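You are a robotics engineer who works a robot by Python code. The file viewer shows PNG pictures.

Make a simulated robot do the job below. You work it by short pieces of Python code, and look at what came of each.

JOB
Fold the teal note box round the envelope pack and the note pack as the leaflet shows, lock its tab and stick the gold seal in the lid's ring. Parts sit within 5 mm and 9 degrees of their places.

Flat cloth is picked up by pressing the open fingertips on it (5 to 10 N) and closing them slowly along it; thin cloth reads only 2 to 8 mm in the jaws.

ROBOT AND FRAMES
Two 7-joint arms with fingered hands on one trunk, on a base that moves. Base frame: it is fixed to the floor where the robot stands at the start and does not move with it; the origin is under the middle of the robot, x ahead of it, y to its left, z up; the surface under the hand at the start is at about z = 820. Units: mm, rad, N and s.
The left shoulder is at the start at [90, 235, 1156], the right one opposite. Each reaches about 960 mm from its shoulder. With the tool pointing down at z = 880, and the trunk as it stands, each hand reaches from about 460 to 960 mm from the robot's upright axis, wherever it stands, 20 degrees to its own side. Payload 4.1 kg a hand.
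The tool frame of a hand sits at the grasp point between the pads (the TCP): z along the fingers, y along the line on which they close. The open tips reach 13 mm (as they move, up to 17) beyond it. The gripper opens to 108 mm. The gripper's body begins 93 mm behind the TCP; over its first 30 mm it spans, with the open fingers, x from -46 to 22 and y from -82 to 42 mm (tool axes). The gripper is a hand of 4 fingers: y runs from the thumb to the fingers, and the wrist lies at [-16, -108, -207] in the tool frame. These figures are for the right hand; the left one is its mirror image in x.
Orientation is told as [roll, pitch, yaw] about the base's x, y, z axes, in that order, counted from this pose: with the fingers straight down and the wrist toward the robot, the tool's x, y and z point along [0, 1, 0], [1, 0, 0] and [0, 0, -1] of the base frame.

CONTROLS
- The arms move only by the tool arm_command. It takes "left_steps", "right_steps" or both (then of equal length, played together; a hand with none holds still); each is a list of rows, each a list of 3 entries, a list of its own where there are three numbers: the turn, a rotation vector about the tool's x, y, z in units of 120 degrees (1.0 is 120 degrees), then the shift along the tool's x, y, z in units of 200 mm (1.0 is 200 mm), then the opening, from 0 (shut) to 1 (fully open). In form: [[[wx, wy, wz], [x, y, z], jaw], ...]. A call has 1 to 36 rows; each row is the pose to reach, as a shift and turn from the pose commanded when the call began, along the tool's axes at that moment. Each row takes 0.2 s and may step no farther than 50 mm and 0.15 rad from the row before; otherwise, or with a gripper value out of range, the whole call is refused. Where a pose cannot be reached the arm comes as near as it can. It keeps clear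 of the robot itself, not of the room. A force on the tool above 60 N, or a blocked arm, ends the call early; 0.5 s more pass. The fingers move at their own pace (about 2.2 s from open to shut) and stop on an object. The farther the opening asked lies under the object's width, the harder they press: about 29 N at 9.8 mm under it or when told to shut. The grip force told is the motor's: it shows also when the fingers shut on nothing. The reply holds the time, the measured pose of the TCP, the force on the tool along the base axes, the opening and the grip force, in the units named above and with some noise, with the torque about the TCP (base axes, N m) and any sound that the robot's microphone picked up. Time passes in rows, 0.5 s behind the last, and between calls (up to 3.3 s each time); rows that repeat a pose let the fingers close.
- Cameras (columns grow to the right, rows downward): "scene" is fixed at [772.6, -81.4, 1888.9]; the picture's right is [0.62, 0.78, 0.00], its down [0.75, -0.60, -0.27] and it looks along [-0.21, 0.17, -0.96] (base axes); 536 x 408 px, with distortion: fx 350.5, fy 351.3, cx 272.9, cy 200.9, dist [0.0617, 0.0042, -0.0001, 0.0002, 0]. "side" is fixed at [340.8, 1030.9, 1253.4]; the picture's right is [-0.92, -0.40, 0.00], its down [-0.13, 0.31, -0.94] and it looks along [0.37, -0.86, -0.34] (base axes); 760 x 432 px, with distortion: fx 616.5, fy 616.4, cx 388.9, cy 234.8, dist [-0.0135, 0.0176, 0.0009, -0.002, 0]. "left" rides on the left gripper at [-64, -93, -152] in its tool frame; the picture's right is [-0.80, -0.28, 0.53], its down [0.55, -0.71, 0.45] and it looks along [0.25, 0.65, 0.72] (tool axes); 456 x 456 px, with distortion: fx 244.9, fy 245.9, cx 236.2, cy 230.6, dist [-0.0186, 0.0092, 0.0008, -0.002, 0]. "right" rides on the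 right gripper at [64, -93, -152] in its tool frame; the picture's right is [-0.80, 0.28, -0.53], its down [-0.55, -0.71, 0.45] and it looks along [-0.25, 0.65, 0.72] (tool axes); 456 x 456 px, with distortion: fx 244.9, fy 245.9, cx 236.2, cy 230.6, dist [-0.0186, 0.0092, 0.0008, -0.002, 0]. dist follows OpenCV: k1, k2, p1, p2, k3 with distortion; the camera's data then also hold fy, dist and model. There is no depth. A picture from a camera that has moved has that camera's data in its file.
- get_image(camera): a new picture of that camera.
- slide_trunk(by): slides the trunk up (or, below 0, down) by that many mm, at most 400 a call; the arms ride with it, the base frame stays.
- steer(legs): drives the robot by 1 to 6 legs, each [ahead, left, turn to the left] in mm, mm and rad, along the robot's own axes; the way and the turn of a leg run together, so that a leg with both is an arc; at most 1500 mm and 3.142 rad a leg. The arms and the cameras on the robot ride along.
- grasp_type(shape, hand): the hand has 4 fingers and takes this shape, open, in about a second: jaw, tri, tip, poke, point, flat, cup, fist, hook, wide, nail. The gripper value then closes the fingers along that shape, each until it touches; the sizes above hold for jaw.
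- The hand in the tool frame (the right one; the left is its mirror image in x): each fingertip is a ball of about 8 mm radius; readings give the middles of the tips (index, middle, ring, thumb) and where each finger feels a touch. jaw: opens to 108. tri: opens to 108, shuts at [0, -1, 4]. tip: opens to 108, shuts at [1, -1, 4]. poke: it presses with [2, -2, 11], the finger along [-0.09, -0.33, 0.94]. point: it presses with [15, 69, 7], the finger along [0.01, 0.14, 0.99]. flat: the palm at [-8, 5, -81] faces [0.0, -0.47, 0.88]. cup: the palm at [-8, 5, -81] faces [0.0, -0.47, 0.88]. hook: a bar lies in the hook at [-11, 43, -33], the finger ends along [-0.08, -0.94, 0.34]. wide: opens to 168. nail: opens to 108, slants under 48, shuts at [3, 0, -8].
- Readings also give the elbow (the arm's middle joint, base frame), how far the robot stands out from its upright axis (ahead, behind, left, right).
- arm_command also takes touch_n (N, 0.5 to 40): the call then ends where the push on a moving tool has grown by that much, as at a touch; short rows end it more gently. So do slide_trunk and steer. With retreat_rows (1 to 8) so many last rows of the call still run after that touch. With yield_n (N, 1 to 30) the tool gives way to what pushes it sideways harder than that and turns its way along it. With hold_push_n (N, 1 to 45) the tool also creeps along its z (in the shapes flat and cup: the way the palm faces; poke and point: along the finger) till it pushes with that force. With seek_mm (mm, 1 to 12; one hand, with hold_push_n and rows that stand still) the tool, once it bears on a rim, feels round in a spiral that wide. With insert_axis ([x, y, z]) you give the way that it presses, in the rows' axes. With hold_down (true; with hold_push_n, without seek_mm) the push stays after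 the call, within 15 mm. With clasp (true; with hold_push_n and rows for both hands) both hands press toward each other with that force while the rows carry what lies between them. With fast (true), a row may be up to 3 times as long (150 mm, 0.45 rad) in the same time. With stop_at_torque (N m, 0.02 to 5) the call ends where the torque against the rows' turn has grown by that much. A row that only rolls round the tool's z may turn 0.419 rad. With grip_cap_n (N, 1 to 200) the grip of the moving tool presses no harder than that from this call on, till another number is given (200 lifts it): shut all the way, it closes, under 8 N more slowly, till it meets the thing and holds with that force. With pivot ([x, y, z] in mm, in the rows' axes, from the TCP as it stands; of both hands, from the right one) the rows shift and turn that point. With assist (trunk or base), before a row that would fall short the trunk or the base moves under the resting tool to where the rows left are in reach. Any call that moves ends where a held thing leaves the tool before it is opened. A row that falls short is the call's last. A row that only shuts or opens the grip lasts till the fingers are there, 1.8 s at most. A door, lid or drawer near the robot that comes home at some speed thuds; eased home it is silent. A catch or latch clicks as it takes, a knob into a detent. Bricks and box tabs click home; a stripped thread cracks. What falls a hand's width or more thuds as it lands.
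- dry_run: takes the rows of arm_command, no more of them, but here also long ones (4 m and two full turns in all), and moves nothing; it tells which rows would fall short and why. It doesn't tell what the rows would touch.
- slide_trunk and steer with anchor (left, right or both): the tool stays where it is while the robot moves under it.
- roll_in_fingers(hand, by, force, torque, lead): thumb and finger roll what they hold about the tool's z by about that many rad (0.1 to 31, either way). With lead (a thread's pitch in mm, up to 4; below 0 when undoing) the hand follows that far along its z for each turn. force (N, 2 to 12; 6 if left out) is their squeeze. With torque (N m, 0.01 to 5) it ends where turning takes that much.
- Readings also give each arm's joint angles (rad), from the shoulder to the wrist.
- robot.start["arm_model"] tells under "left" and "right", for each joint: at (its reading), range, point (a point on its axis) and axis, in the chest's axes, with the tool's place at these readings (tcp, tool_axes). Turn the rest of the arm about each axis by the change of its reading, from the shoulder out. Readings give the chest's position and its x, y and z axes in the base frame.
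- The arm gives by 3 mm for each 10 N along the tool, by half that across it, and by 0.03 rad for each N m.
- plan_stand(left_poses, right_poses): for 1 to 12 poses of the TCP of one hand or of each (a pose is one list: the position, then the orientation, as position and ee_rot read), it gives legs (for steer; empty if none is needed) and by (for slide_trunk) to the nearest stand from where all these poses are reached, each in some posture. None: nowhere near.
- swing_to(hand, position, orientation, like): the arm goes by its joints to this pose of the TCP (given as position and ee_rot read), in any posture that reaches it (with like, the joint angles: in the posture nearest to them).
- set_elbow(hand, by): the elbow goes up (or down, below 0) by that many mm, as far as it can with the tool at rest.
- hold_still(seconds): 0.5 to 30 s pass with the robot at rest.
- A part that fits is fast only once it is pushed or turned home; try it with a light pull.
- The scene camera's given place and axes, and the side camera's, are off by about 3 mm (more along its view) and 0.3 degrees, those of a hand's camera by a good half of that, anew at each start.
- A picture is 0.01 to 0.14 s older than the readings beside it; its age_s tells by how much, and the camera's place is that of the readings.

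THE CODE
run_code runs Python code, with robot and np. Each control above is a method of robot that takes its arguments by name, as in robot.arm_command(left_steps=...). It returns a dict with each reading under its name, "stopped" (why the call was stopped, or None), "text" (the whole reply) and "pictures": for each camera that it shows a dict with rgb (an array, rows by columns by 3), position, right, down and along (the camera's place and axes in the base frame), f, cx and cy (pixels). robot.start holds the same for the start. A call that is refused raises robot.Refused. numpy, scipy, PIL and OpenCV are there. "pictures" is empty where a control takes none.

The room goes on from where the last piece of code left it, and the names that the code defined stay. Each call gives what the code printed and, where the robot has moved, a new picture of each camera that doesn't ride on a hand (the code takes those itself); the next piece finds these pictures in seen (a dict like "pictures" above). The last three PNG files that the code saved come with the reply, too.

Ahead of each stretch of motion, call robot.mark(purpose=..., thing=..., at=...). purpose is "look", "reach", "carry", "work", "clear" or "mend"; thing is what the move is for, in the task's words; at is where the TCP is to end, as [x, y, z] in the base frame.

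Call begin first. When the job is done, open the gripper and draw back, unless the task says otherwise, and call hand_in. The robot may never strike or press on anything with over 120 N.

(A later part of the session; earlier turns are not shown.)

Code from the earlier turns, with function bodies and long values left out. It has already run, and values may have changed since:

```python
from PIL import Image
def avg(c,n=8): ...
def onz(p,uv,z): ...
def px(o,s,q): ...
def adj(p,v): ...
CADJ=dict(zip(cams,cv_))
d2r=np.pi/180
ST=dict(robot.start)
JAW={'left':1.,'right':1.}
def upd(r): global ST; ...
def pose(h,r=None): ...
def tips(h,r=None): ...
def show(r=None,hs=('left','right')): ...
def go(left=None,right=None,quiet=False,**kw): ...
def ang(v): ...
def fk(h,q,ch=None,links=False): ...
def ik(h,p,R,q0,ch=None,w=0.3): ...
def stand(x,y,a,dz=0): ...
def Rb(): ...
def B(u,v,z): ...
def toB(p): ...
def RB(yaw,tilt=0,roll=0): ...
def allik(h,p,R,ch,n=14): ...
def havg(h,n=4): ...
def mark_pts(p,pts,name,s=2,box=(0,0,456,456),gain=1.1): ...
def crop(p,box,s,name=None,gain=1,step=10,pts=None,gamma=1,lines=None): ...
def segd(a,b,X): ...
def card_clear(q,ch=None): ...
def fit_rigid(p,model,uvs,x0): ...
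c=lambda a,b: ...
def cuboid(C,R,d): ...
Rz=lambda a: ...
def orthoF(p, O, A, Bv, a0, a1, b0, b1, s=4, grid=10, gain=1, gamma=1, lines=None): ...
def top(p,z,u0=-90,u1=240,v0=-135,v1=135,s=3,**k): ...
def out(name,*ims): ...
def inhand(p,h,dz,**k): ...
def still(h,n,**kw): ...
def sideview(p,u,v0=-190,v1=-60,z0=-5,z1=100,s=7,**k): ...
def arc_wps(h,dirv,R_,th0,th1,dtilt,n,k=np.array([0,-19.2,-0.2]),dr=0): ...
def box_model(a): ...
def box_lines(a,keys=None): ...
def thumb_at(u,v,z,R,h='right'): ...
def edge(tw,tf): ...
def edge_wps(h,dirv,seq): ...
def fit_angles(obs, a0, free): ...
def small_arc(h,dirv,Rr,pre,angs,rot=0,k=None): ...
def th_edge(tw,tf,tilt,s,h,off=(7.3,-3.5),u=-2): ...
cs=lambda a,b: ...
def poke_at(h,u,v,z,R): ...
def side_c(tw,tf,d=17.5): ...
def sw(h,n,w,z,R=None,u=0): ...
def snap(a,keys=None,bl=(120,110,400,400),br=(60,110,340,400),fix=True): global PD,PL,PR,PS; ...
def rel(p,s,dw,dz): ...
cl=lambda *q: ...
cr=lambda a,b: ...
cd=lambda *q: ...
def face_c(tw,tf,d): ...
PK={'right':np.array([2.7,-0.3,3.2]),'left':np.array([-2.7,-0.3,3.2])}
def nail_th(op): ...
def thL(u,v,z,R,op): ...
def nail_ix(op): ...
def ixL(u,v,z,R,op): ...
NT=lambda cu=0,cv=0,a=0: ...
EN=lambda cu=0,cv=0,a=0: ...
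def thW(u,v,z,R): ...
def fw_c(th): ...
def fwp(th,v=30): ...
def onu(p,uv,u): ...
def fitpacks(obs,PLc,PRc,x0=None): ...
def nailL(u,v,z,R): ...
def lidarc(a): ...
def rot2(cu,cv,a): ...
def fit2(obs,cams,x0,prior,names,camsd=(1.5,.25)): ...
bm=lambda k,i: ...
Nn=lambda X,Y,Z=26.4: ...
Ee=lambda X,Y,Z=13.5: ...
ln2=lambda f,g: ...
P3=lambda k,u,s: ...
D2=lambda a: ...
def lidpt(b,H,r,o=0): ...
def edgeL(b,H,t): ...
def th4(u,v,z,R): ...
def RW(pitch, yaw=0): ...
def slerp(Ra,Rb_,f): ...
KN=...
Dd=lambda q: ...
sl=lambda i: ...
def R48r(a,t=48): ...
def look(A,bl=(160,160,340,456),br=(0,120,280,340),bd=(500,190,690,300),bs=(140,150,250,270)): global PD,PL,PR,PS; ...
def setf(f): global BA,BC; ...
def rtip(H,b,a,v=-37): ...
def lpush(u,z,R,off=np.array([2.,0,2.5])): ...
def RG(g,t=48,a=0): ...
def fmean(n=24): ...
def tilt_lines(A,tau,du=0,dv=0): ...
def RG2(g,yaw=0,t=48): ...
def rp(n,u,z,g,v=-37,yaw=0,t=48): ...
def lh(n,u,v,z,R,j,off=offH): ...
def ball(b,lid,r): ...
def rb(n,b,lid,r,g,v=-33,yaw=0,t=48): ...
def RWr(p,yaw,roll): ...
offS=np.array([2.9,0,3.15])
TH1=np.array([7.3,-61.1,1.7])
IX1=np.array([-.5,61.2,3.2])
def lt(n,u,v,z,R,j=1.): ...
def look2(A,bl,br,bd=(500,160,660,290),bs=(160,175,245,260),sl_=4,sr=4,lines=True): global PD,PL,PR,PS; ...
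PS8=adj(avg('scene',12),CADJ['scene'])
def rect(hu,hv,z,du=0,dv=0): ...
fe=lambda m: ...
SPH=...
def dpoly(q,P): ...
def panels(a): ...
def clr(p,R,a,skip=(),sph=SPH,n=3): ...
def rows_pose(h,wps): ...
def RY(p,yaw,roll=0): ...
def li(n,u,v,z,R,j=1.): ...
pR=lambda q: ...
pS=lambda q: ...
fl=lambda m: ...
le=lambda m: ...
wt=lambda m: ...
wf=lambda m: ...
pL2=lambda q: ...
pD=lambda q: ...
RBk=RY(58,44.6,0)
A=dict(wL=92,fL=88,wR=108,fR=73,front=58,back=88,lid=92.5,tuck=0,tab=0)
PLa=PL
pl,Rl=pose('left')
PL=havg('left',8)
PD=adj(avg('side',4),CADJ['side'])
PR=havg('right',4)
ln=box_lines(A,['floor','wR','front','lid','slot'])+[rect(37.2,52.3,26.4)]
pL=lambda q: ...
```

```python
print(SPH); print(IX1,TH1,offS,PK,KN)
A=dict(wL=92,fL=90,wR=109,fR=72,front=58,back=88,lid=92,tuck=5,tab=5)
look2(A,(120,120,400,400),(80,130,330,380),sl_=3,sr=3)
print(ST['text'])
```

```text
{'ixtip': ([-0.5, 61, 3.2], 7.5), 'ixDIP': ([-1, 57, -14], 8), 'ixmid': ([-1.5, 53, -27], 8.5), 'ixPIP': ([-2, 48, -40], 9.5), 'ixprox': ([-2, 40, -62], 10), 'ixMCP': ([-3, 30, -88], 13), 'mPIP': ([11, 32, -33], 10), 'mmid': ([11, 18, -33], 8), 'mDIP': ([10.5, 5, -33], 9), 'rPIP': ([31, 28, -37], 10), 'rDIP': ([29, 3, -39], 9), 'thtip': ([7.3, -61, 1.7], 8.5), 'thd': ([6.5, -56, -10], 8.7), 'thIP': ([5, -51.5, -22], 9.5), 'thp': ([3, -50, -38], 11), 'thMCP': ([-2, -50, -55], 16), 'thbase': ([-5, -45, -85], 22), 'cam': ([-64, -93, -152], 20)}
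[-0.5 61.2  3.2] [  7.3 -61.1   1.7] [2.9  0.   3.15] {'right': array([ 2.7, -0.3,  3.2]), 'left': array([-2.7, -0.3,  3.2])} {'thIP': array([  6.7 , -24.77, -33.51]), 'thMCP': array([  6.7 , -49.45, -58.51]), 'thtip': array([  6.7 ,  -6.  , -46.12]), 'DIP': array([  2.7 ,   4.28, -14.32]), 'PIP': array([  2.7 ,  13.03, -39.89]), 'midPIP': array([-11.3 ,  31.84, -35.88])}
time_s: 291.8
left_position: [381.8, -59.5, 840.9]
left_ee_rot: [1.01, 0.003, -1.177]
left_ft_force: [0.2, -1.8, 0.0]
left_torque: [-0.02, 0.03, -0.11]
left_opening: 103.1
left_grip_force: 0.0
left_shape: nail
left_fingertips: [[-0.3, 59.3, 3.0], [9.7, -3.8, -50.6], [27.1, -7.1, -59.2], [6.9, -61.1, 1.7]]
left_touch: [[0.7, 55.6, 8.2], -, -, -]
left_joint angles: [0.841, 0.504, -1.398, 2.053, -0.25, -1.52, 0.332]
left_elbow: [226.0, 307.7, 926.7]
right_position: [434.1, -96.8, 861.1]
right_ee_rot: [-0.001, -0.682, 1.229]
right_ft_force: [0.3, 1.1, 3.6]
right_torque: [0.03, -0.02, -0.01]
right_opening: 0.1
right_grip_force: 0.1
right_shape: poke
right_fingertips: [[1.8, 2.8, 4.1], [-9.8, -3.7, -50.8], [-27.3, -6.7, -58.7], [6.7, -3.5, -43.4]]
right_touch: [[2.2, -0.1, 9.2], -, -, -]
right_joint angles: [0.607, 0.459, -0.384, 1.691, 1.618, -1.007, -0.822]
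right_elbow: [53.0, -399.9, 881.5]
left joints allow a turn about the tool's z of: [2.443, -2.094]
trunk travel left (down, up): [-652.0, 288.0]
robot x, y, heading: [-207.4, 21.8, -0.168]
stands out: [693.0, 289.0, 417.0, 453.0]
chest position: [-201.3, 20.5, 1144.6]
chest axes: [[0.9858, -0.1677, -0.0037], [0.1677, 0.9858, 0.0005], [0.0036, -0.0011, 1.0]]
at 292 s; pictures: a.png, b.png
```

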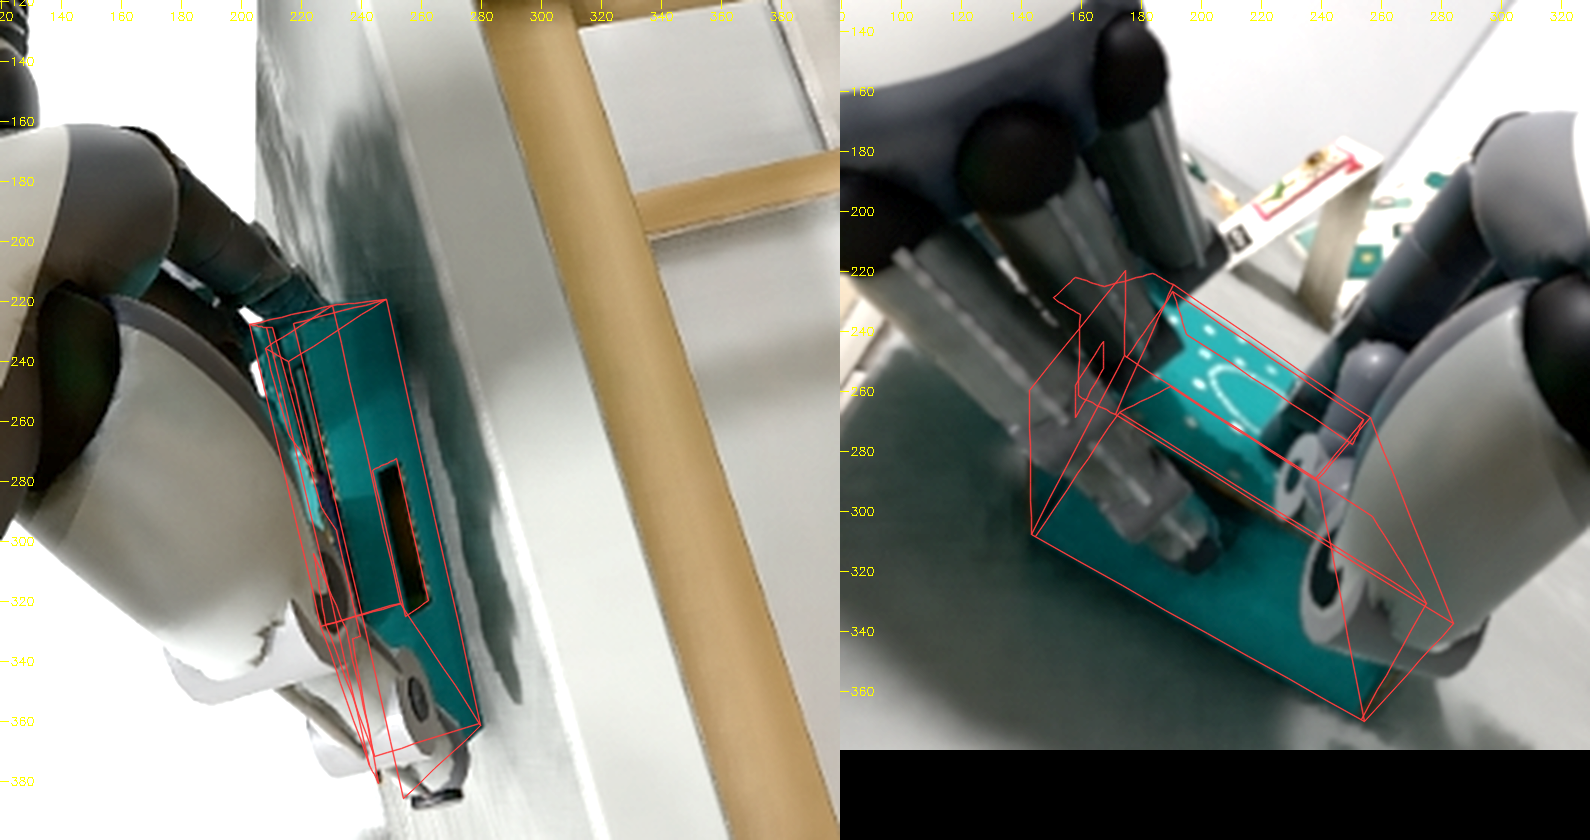

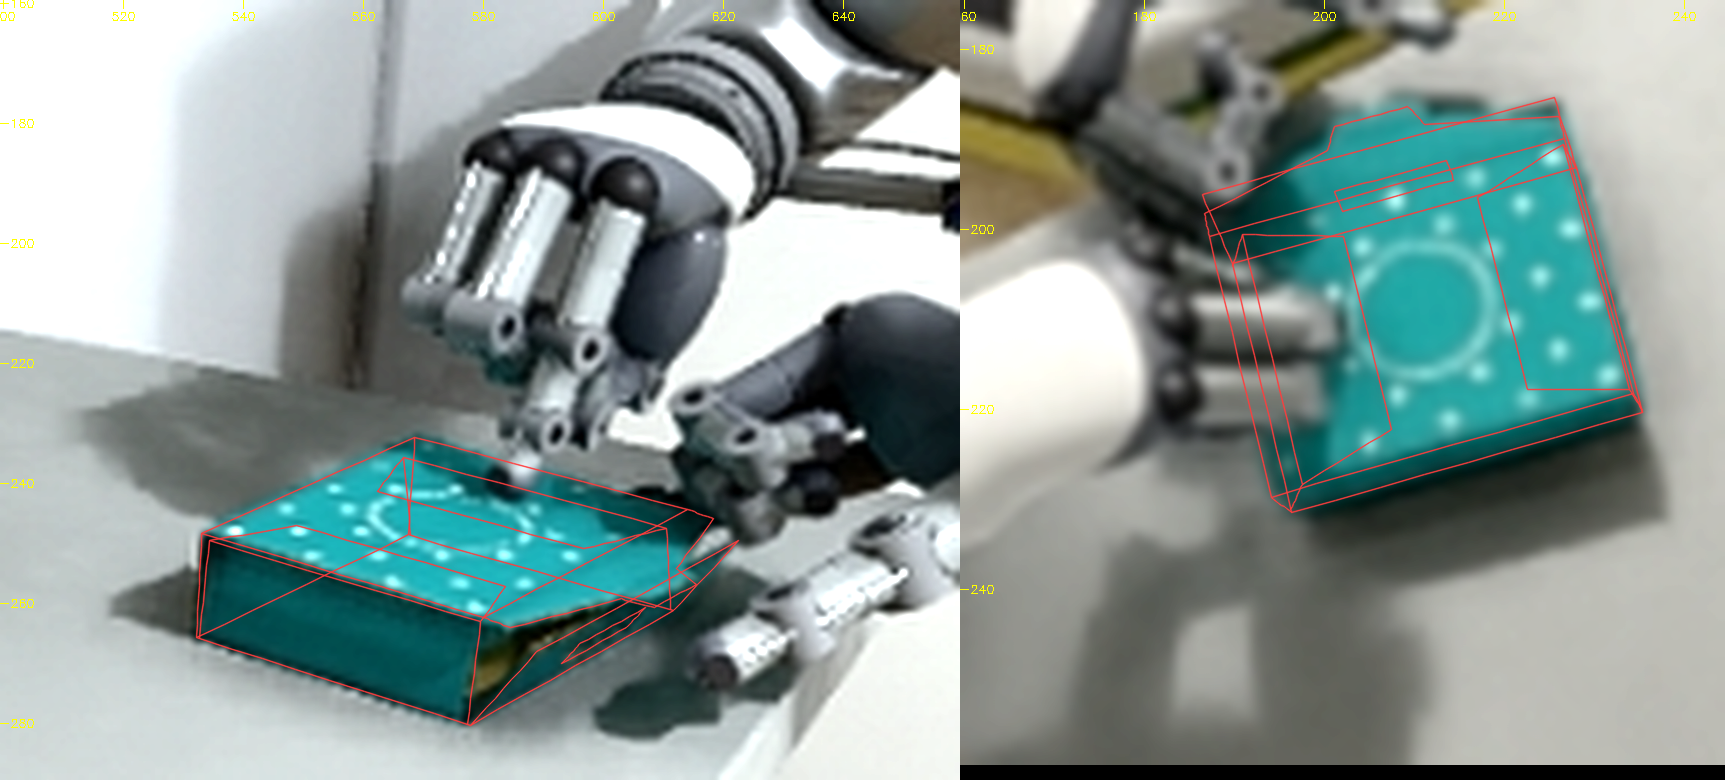

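```python
print(toB(tips('left')[0]),toB(pose('left')[0]+pose('left')[1]@IX1))
q=toB(pose('left')[0]+pose('left')[1]@IX1)
robot.mark(purpose='clear',thing='right side wall of the note box',at=list(map(float,li(1,-20,-78,18,RBk)[1])))
r=go(left=[li(7,-20,-78,18,RBk)])
print(toB(tips('left')[0]),toB(tips('right')[0]))
A=dict(wL=92,fL=90,wR=90,fR=90,front=58,back=88,lid=92,tuck=5,tab=5)
look2(A,(170,190,310,400),(110,200,310,380),sl_=4,sr=4)
```

```text
[-20.19 -60.45  17.57] [-18.81 -61.76  17.29]
t 293.4 stopped: None
left [374.3 -71.6 841. ] [ 57.98  -0.23 -67.27] F [0.6, -0.2, -0.3] T [0.03, 0.0, 0.0] open 103.1 grip 0.0 nail
   tips [[0.1, 59.1, 3.4], [9.7, -3.8, -50.6], [27.1, -7.1, -59.2], [6.9, -61.1, 1.7]] q [0.841, 0.463, -1.405, 2.035, -0.264, -1.545, 0.332] elb [222.6, 296.0, 922.2]
  > right_touch: [[1.9, -0.7, 9.8], -, -, -]
  > left joints allow a turn about the tool's z of: [2.269, -2.094]
[-22.23 -73.83  18.22] [ -3.5  -31.67  39.38]
at 293 s; pictures: scene, side, a.png, b.png
```

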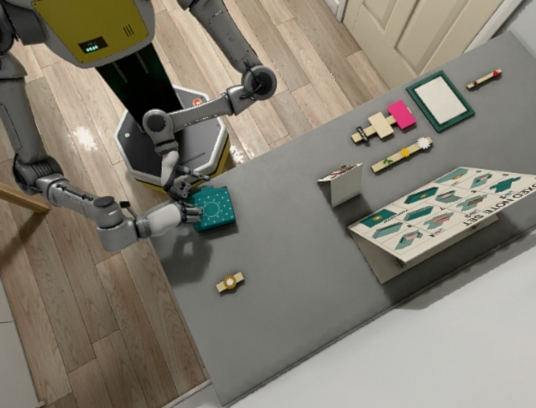

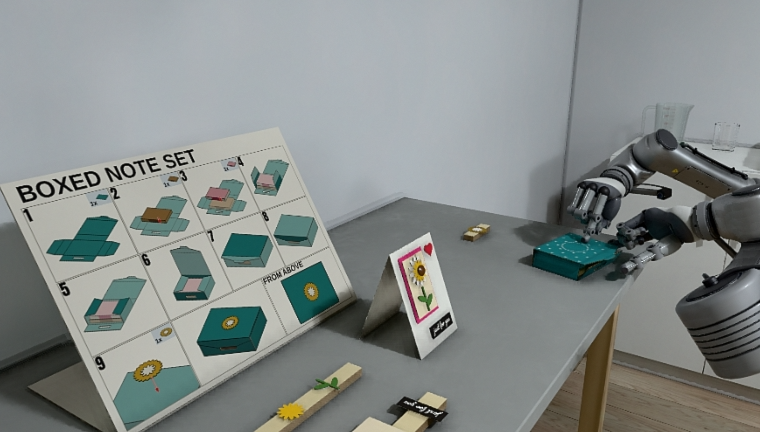

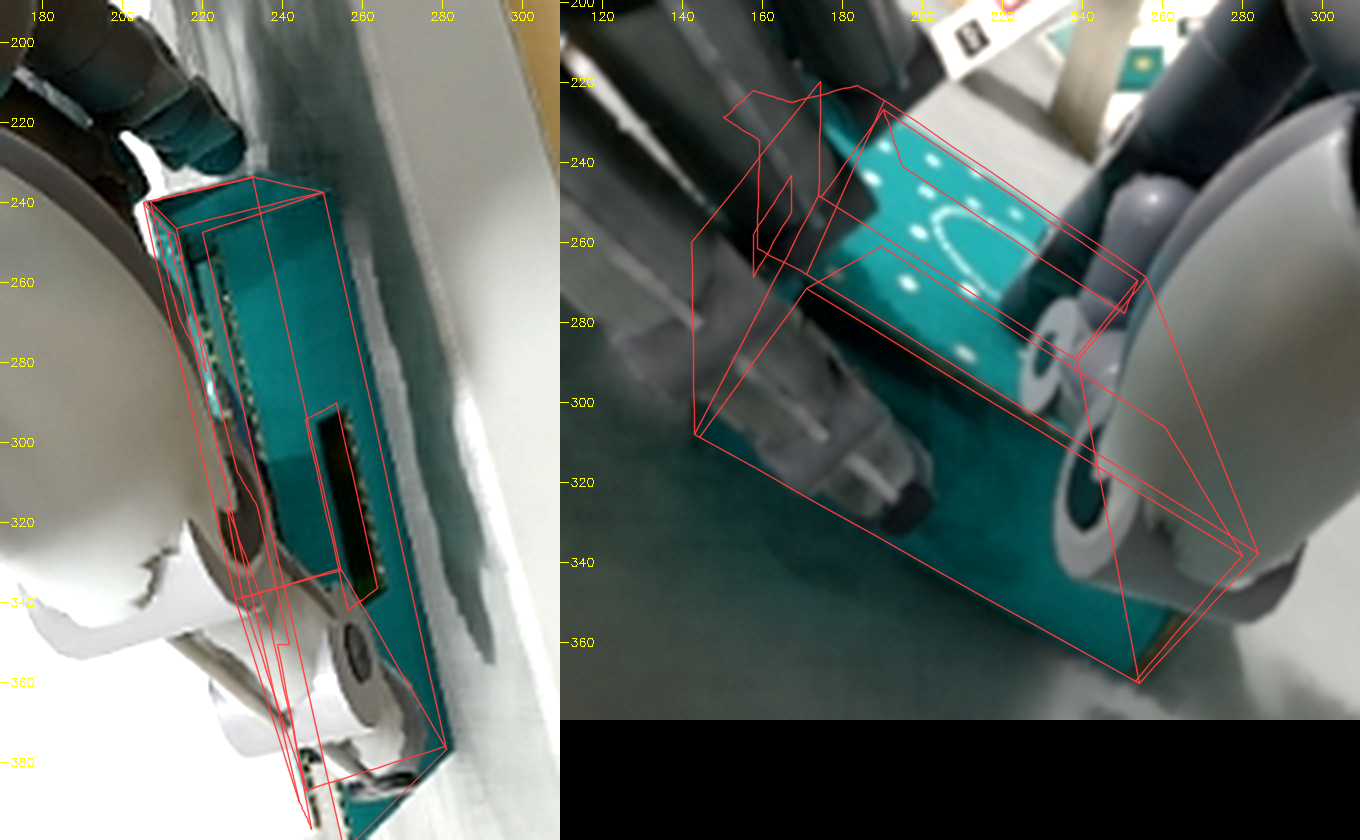

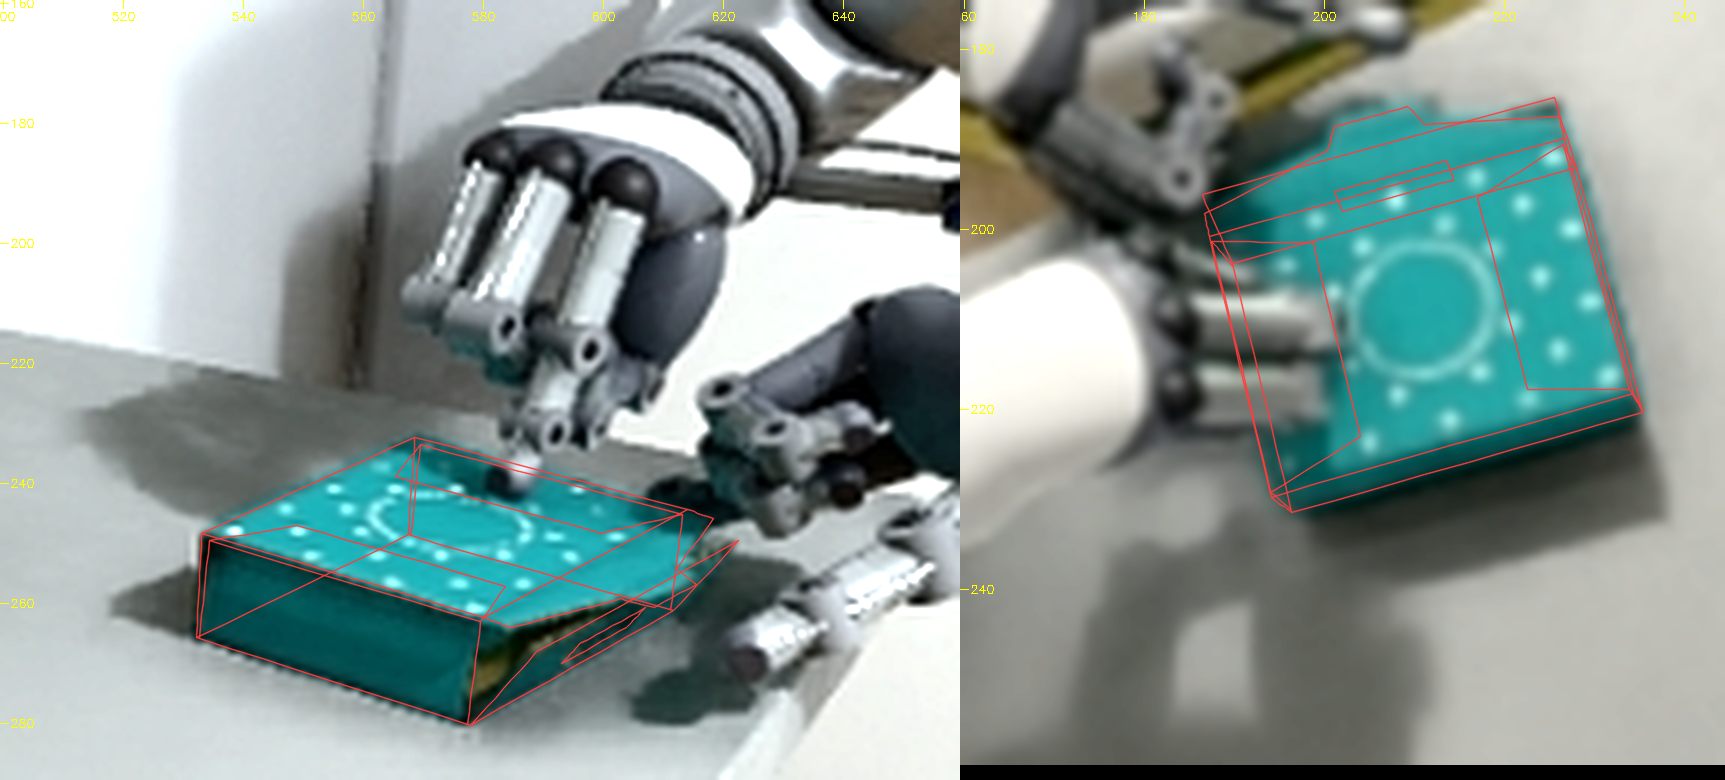

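```python
ims=[]
for w in (None,90,100,108):
    ln=None if w is None else [np.array([B(*q) for q in box_model(dict(A,wR=w,fR=180-w))[k][[0,1,2,3,0]]]) for k in ('wR','back','lid')]
    ims.append(crop(PR,(135,250,295,378),5,None,2.6,20,gamma=.8,lines=ln))
Image.fromarray(np.vstack([np.hstack(ims[:2]),np.hstack(ims[2:])])).save('a.png')
```

```text
at 293 s; pictures: a.png
```

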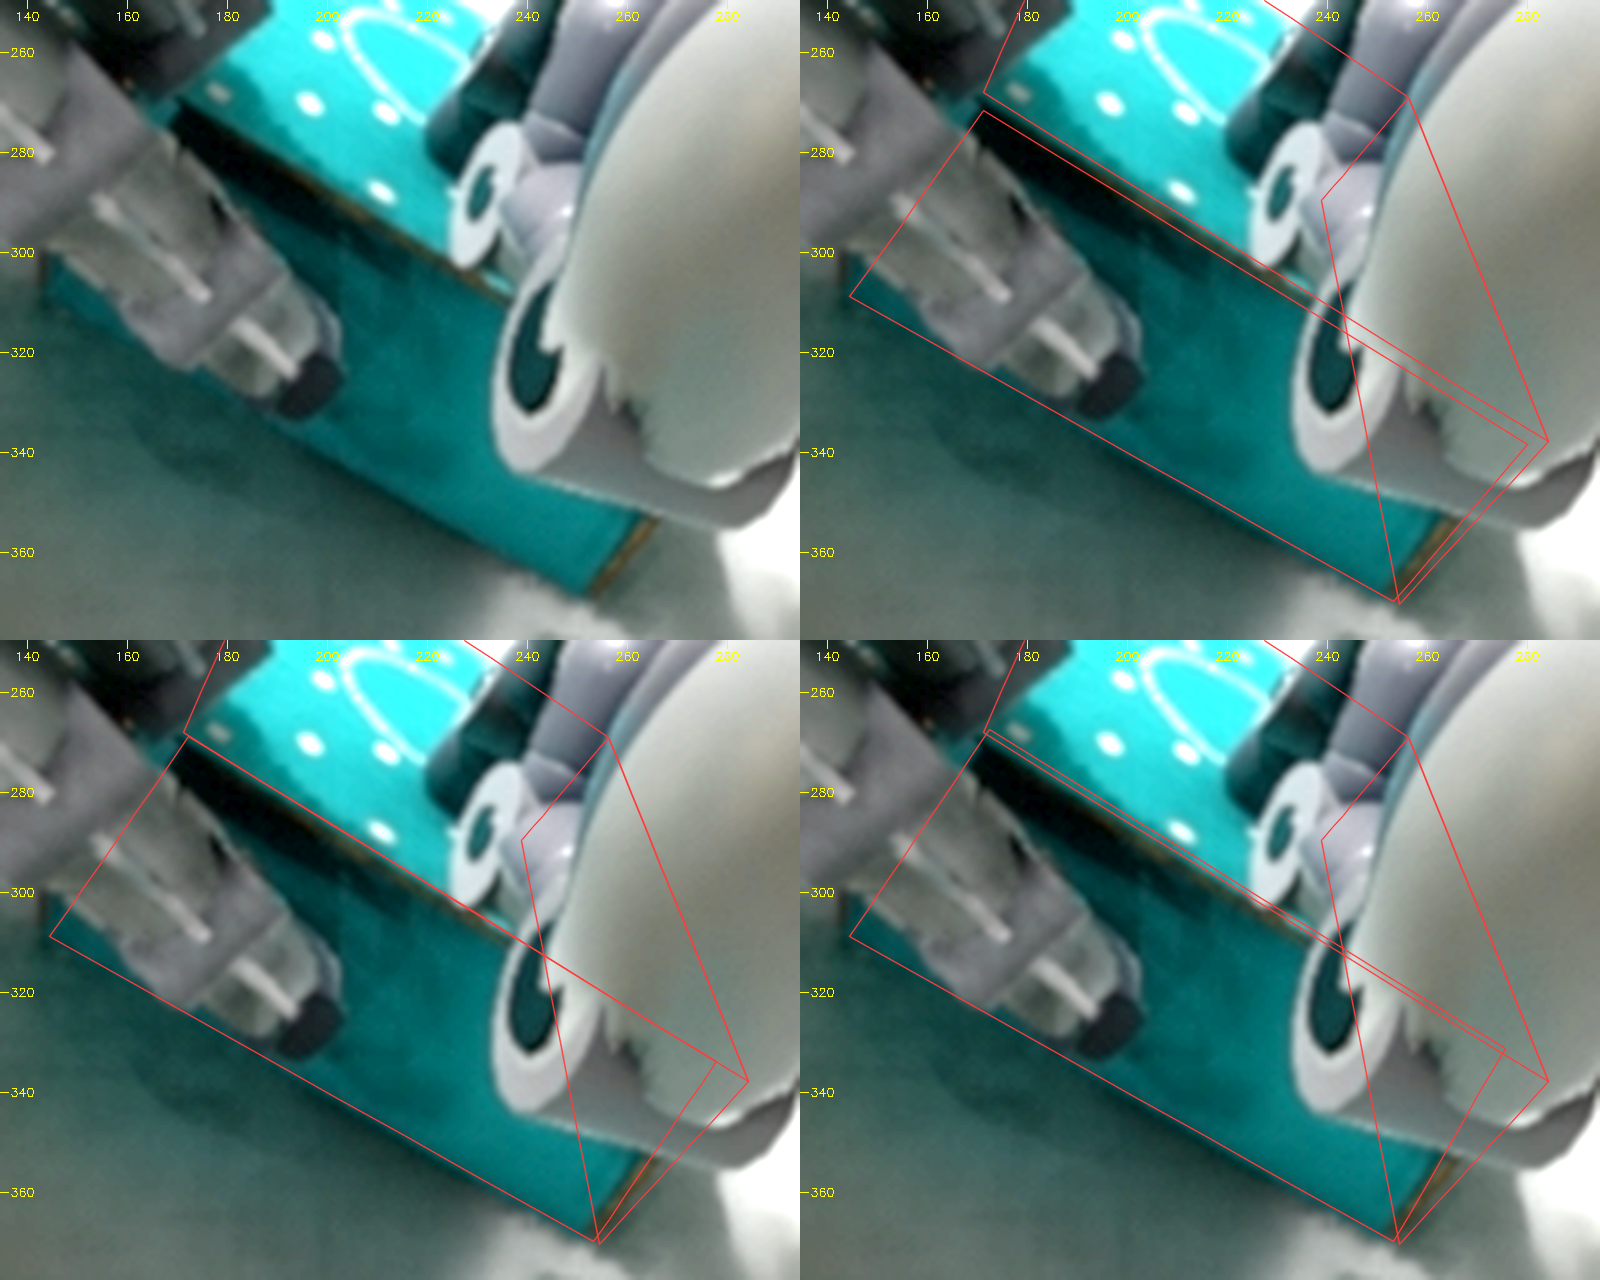

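```python
def nudge(h,d,n=3,**kw):
    p,R=pose(h); d=Rb()@np.array(d,float)
    return [[[0,0,0],(R.T@d*(i+1)/n/200).tolist(),JAW[h]] for i in range(n)]
robot.mark(purpose='work',thing='lid of the note box (ease the hold)',at=list(map(float,pose('right')[0]+[0,0,.7])))
s=nudge('right',(0,0,.7),2); r=upd(robot.arm_command(right_steps=s+[s[-1]]*2)); show(r,['right'])
PR=havg('right',6);PD=adj(avg('side',4),CADJ['side'])
def wallpic(ws=(None,90,97,104),name='a.png',A=A,box=(135,250,295,378)):
    ims=[]
    for w in ws:
        ln=None if w is None else [np.array([B(*q) for q in box_model(dict(A,wR=w,fR=180-w))[k][[0,1,2,3,0]]]) for k in ('wR','back','lid')]
        ims.append(crop(PR,box,5,None,2.6,20,gamma=.8,lines=ln))
    Image.fromarray(np.vstack([np.hstack(ims[:2]),np.hstack(ims[2:])])).save(name)
wallpic()
out('b.png',crop(PD,(520,215,640,290),7,None,1.7,20),crop(PD,(520,215,640,290),7,None,1.7,20,lines=box_lines(A)))
```

```text
t 294.3 stopped: None
right [433.1 -98.1 862. ] [ -0.06 -39.08  70.42] F [0.1, 0.1, 3.8] T [0.02, 0.04, -0.01] open 0.1 grip 0.0 poke
   tips [[1.8, 2.8, 4.1], [-9.8, -3.7, -50.8], [-27.3, -6.7, -58.7], [6.7, -3.5, -43.4]] q [0.607, 0.459, -0.384, 1.691, 1.618, -1.007, -0.822] elb [53.0, -399.9, 881.5]
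  > left_mean force: [-0.25, -0.03, 0.2]
  > right_mean force: [0.27, 0.5, 3.27]
  > right_touch: [[2.4, 0.5, 8.8], -, -, -]
  > right joints allow a turn about the tool's z of: [2.094, -2.618]
at 294 s; pictures: scene, side, a.png, b.png
```

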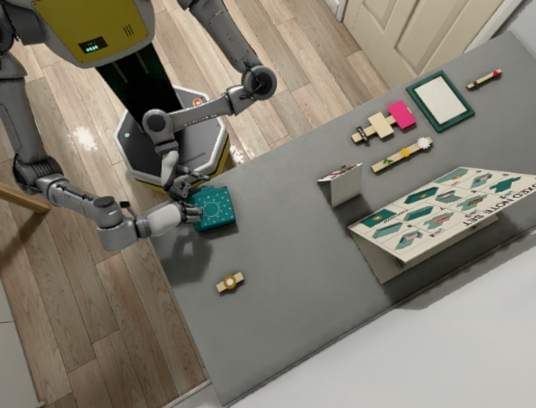

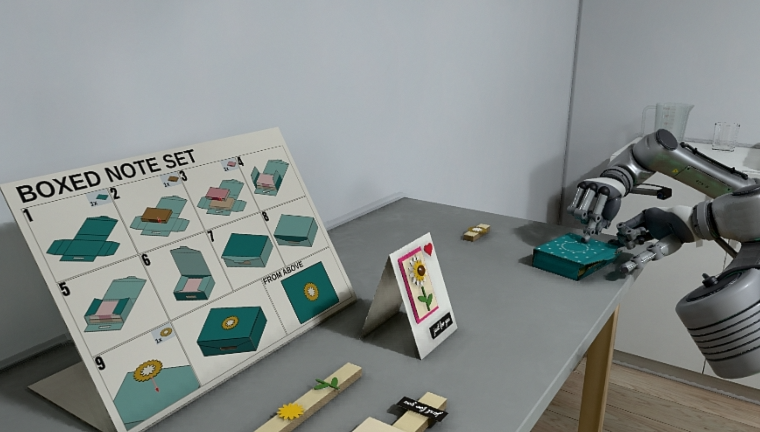

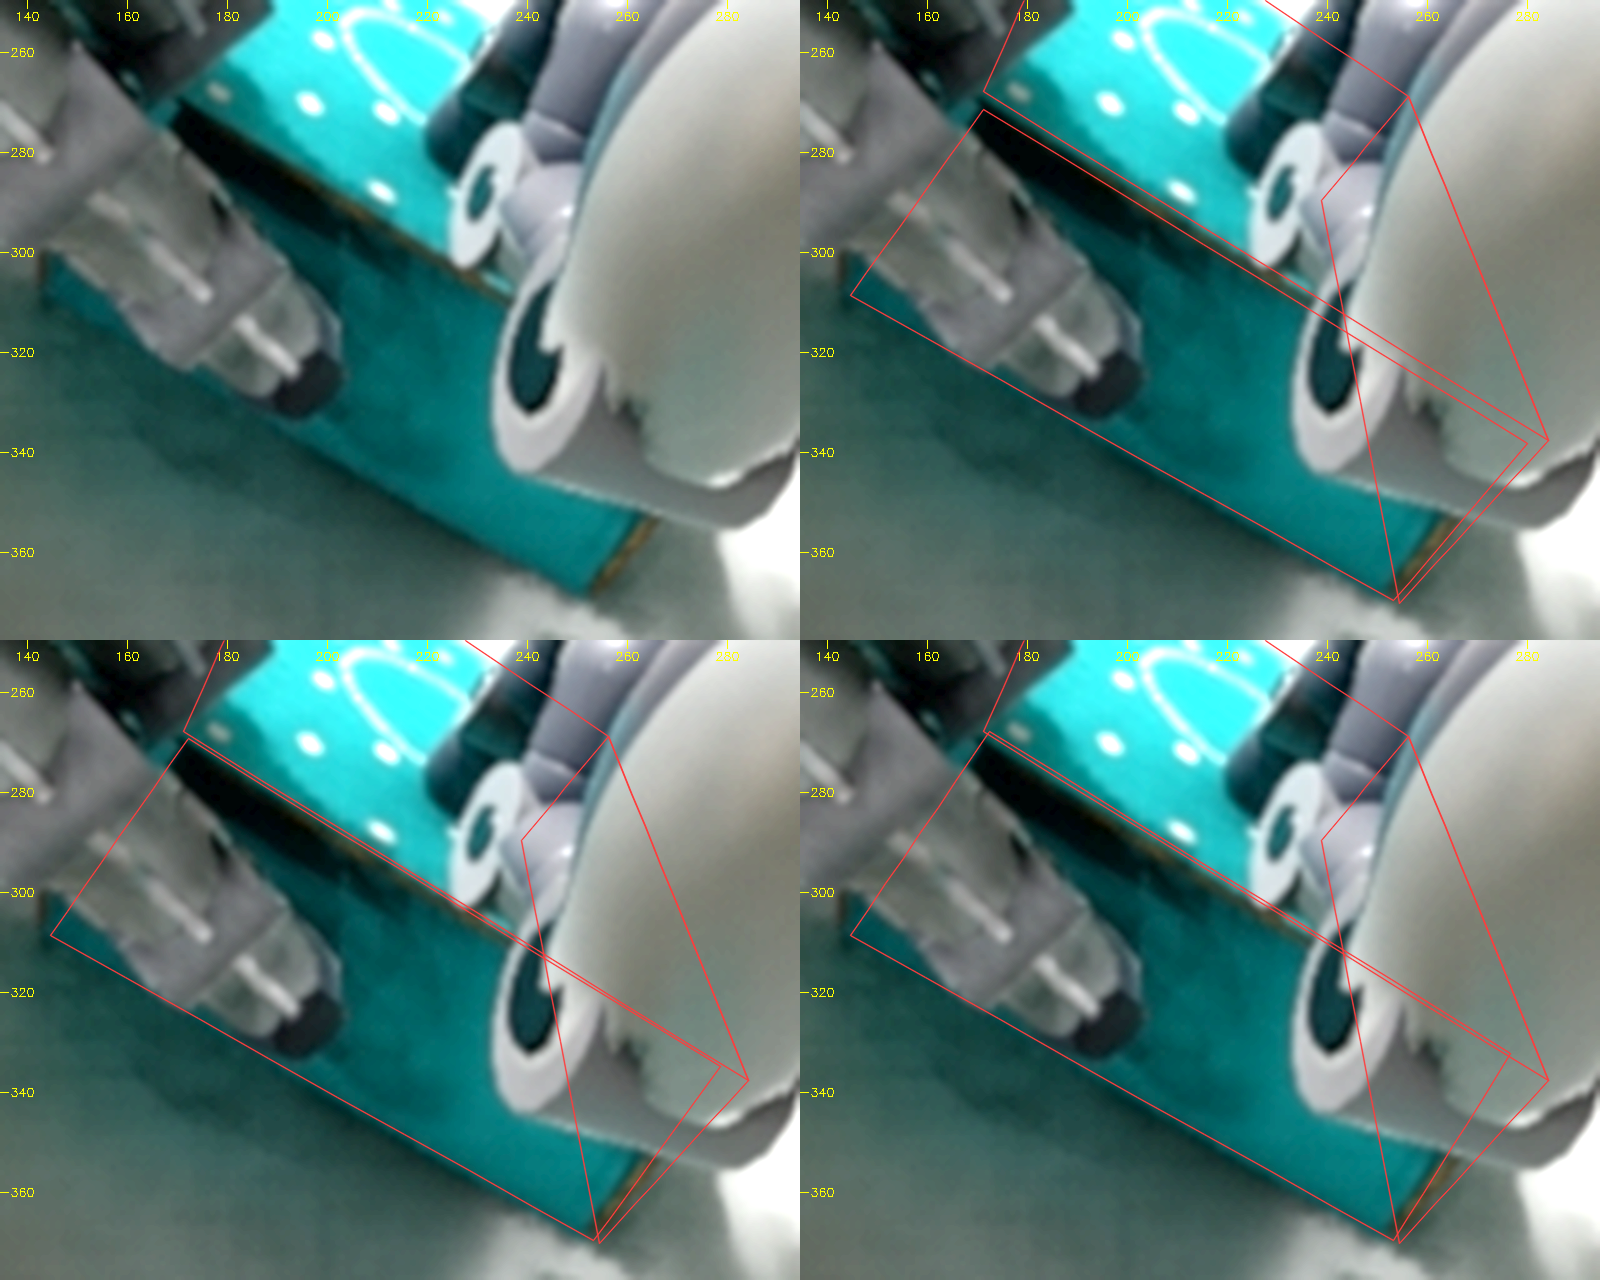

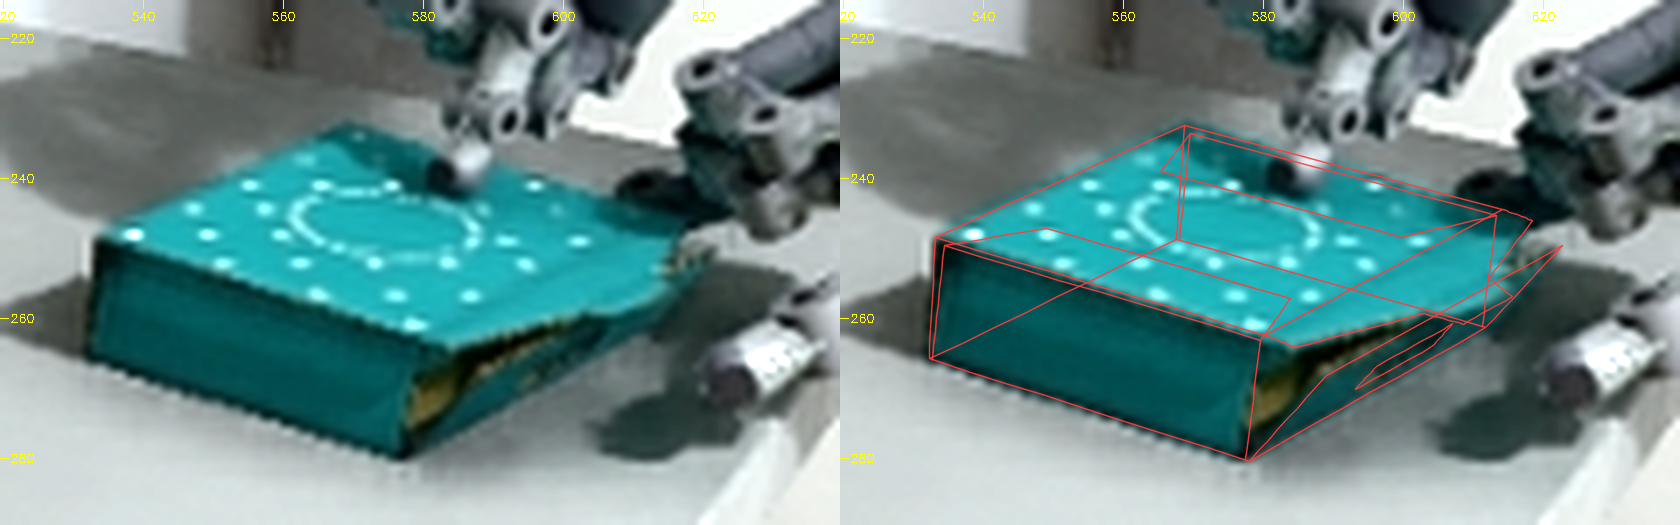

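```python
s=nudge('right',(0,0,1.3),2); r=upd(robot.arm_command(right_steps=s+[s[-1]]*2)); show(r,['right'])
PR=havg('right',6);PD=adj(avg('side',4),CADJ['side'])
wallpic()
out('b.png',crop(PD,(520,215,640,290),7,None,1.7,20),crop(PD,(520,215,640,290),7,None,1.7,20,lines=box_lines(A)))
```

```text
t 295.4 stopped: None
right [432.6 -96.9 862.5] [ -0.11 -38.96  70.42] F [0.7, 0.7, 1.4] T [-0.01, 0.02, -0.03] open 0.1 grip 0.0 poke
   tips [[2.6, 2.2, 2.6], [-9.8, -3.7, -50.8], [-27.3, -6.7, -58.7], [6.7, -3.5, -43.4]] q [0.609, 0.461, -0.386, 1.693, 1.616, -1.007, -0.819] elb [52.3, -400.1, 880.4]
  > left_mean force: [0.18, -0.15, 0.16]
  > right_mean force: [0.16, 0.78, 1.4]
  > right_touch: [[2.1, -1.9, 8.7], -, -, -]
  > right joints allow a turn about the tool's z of: [2.094, -2.618]
at 295 s; pictures: scene, side, a.png, b.png
```

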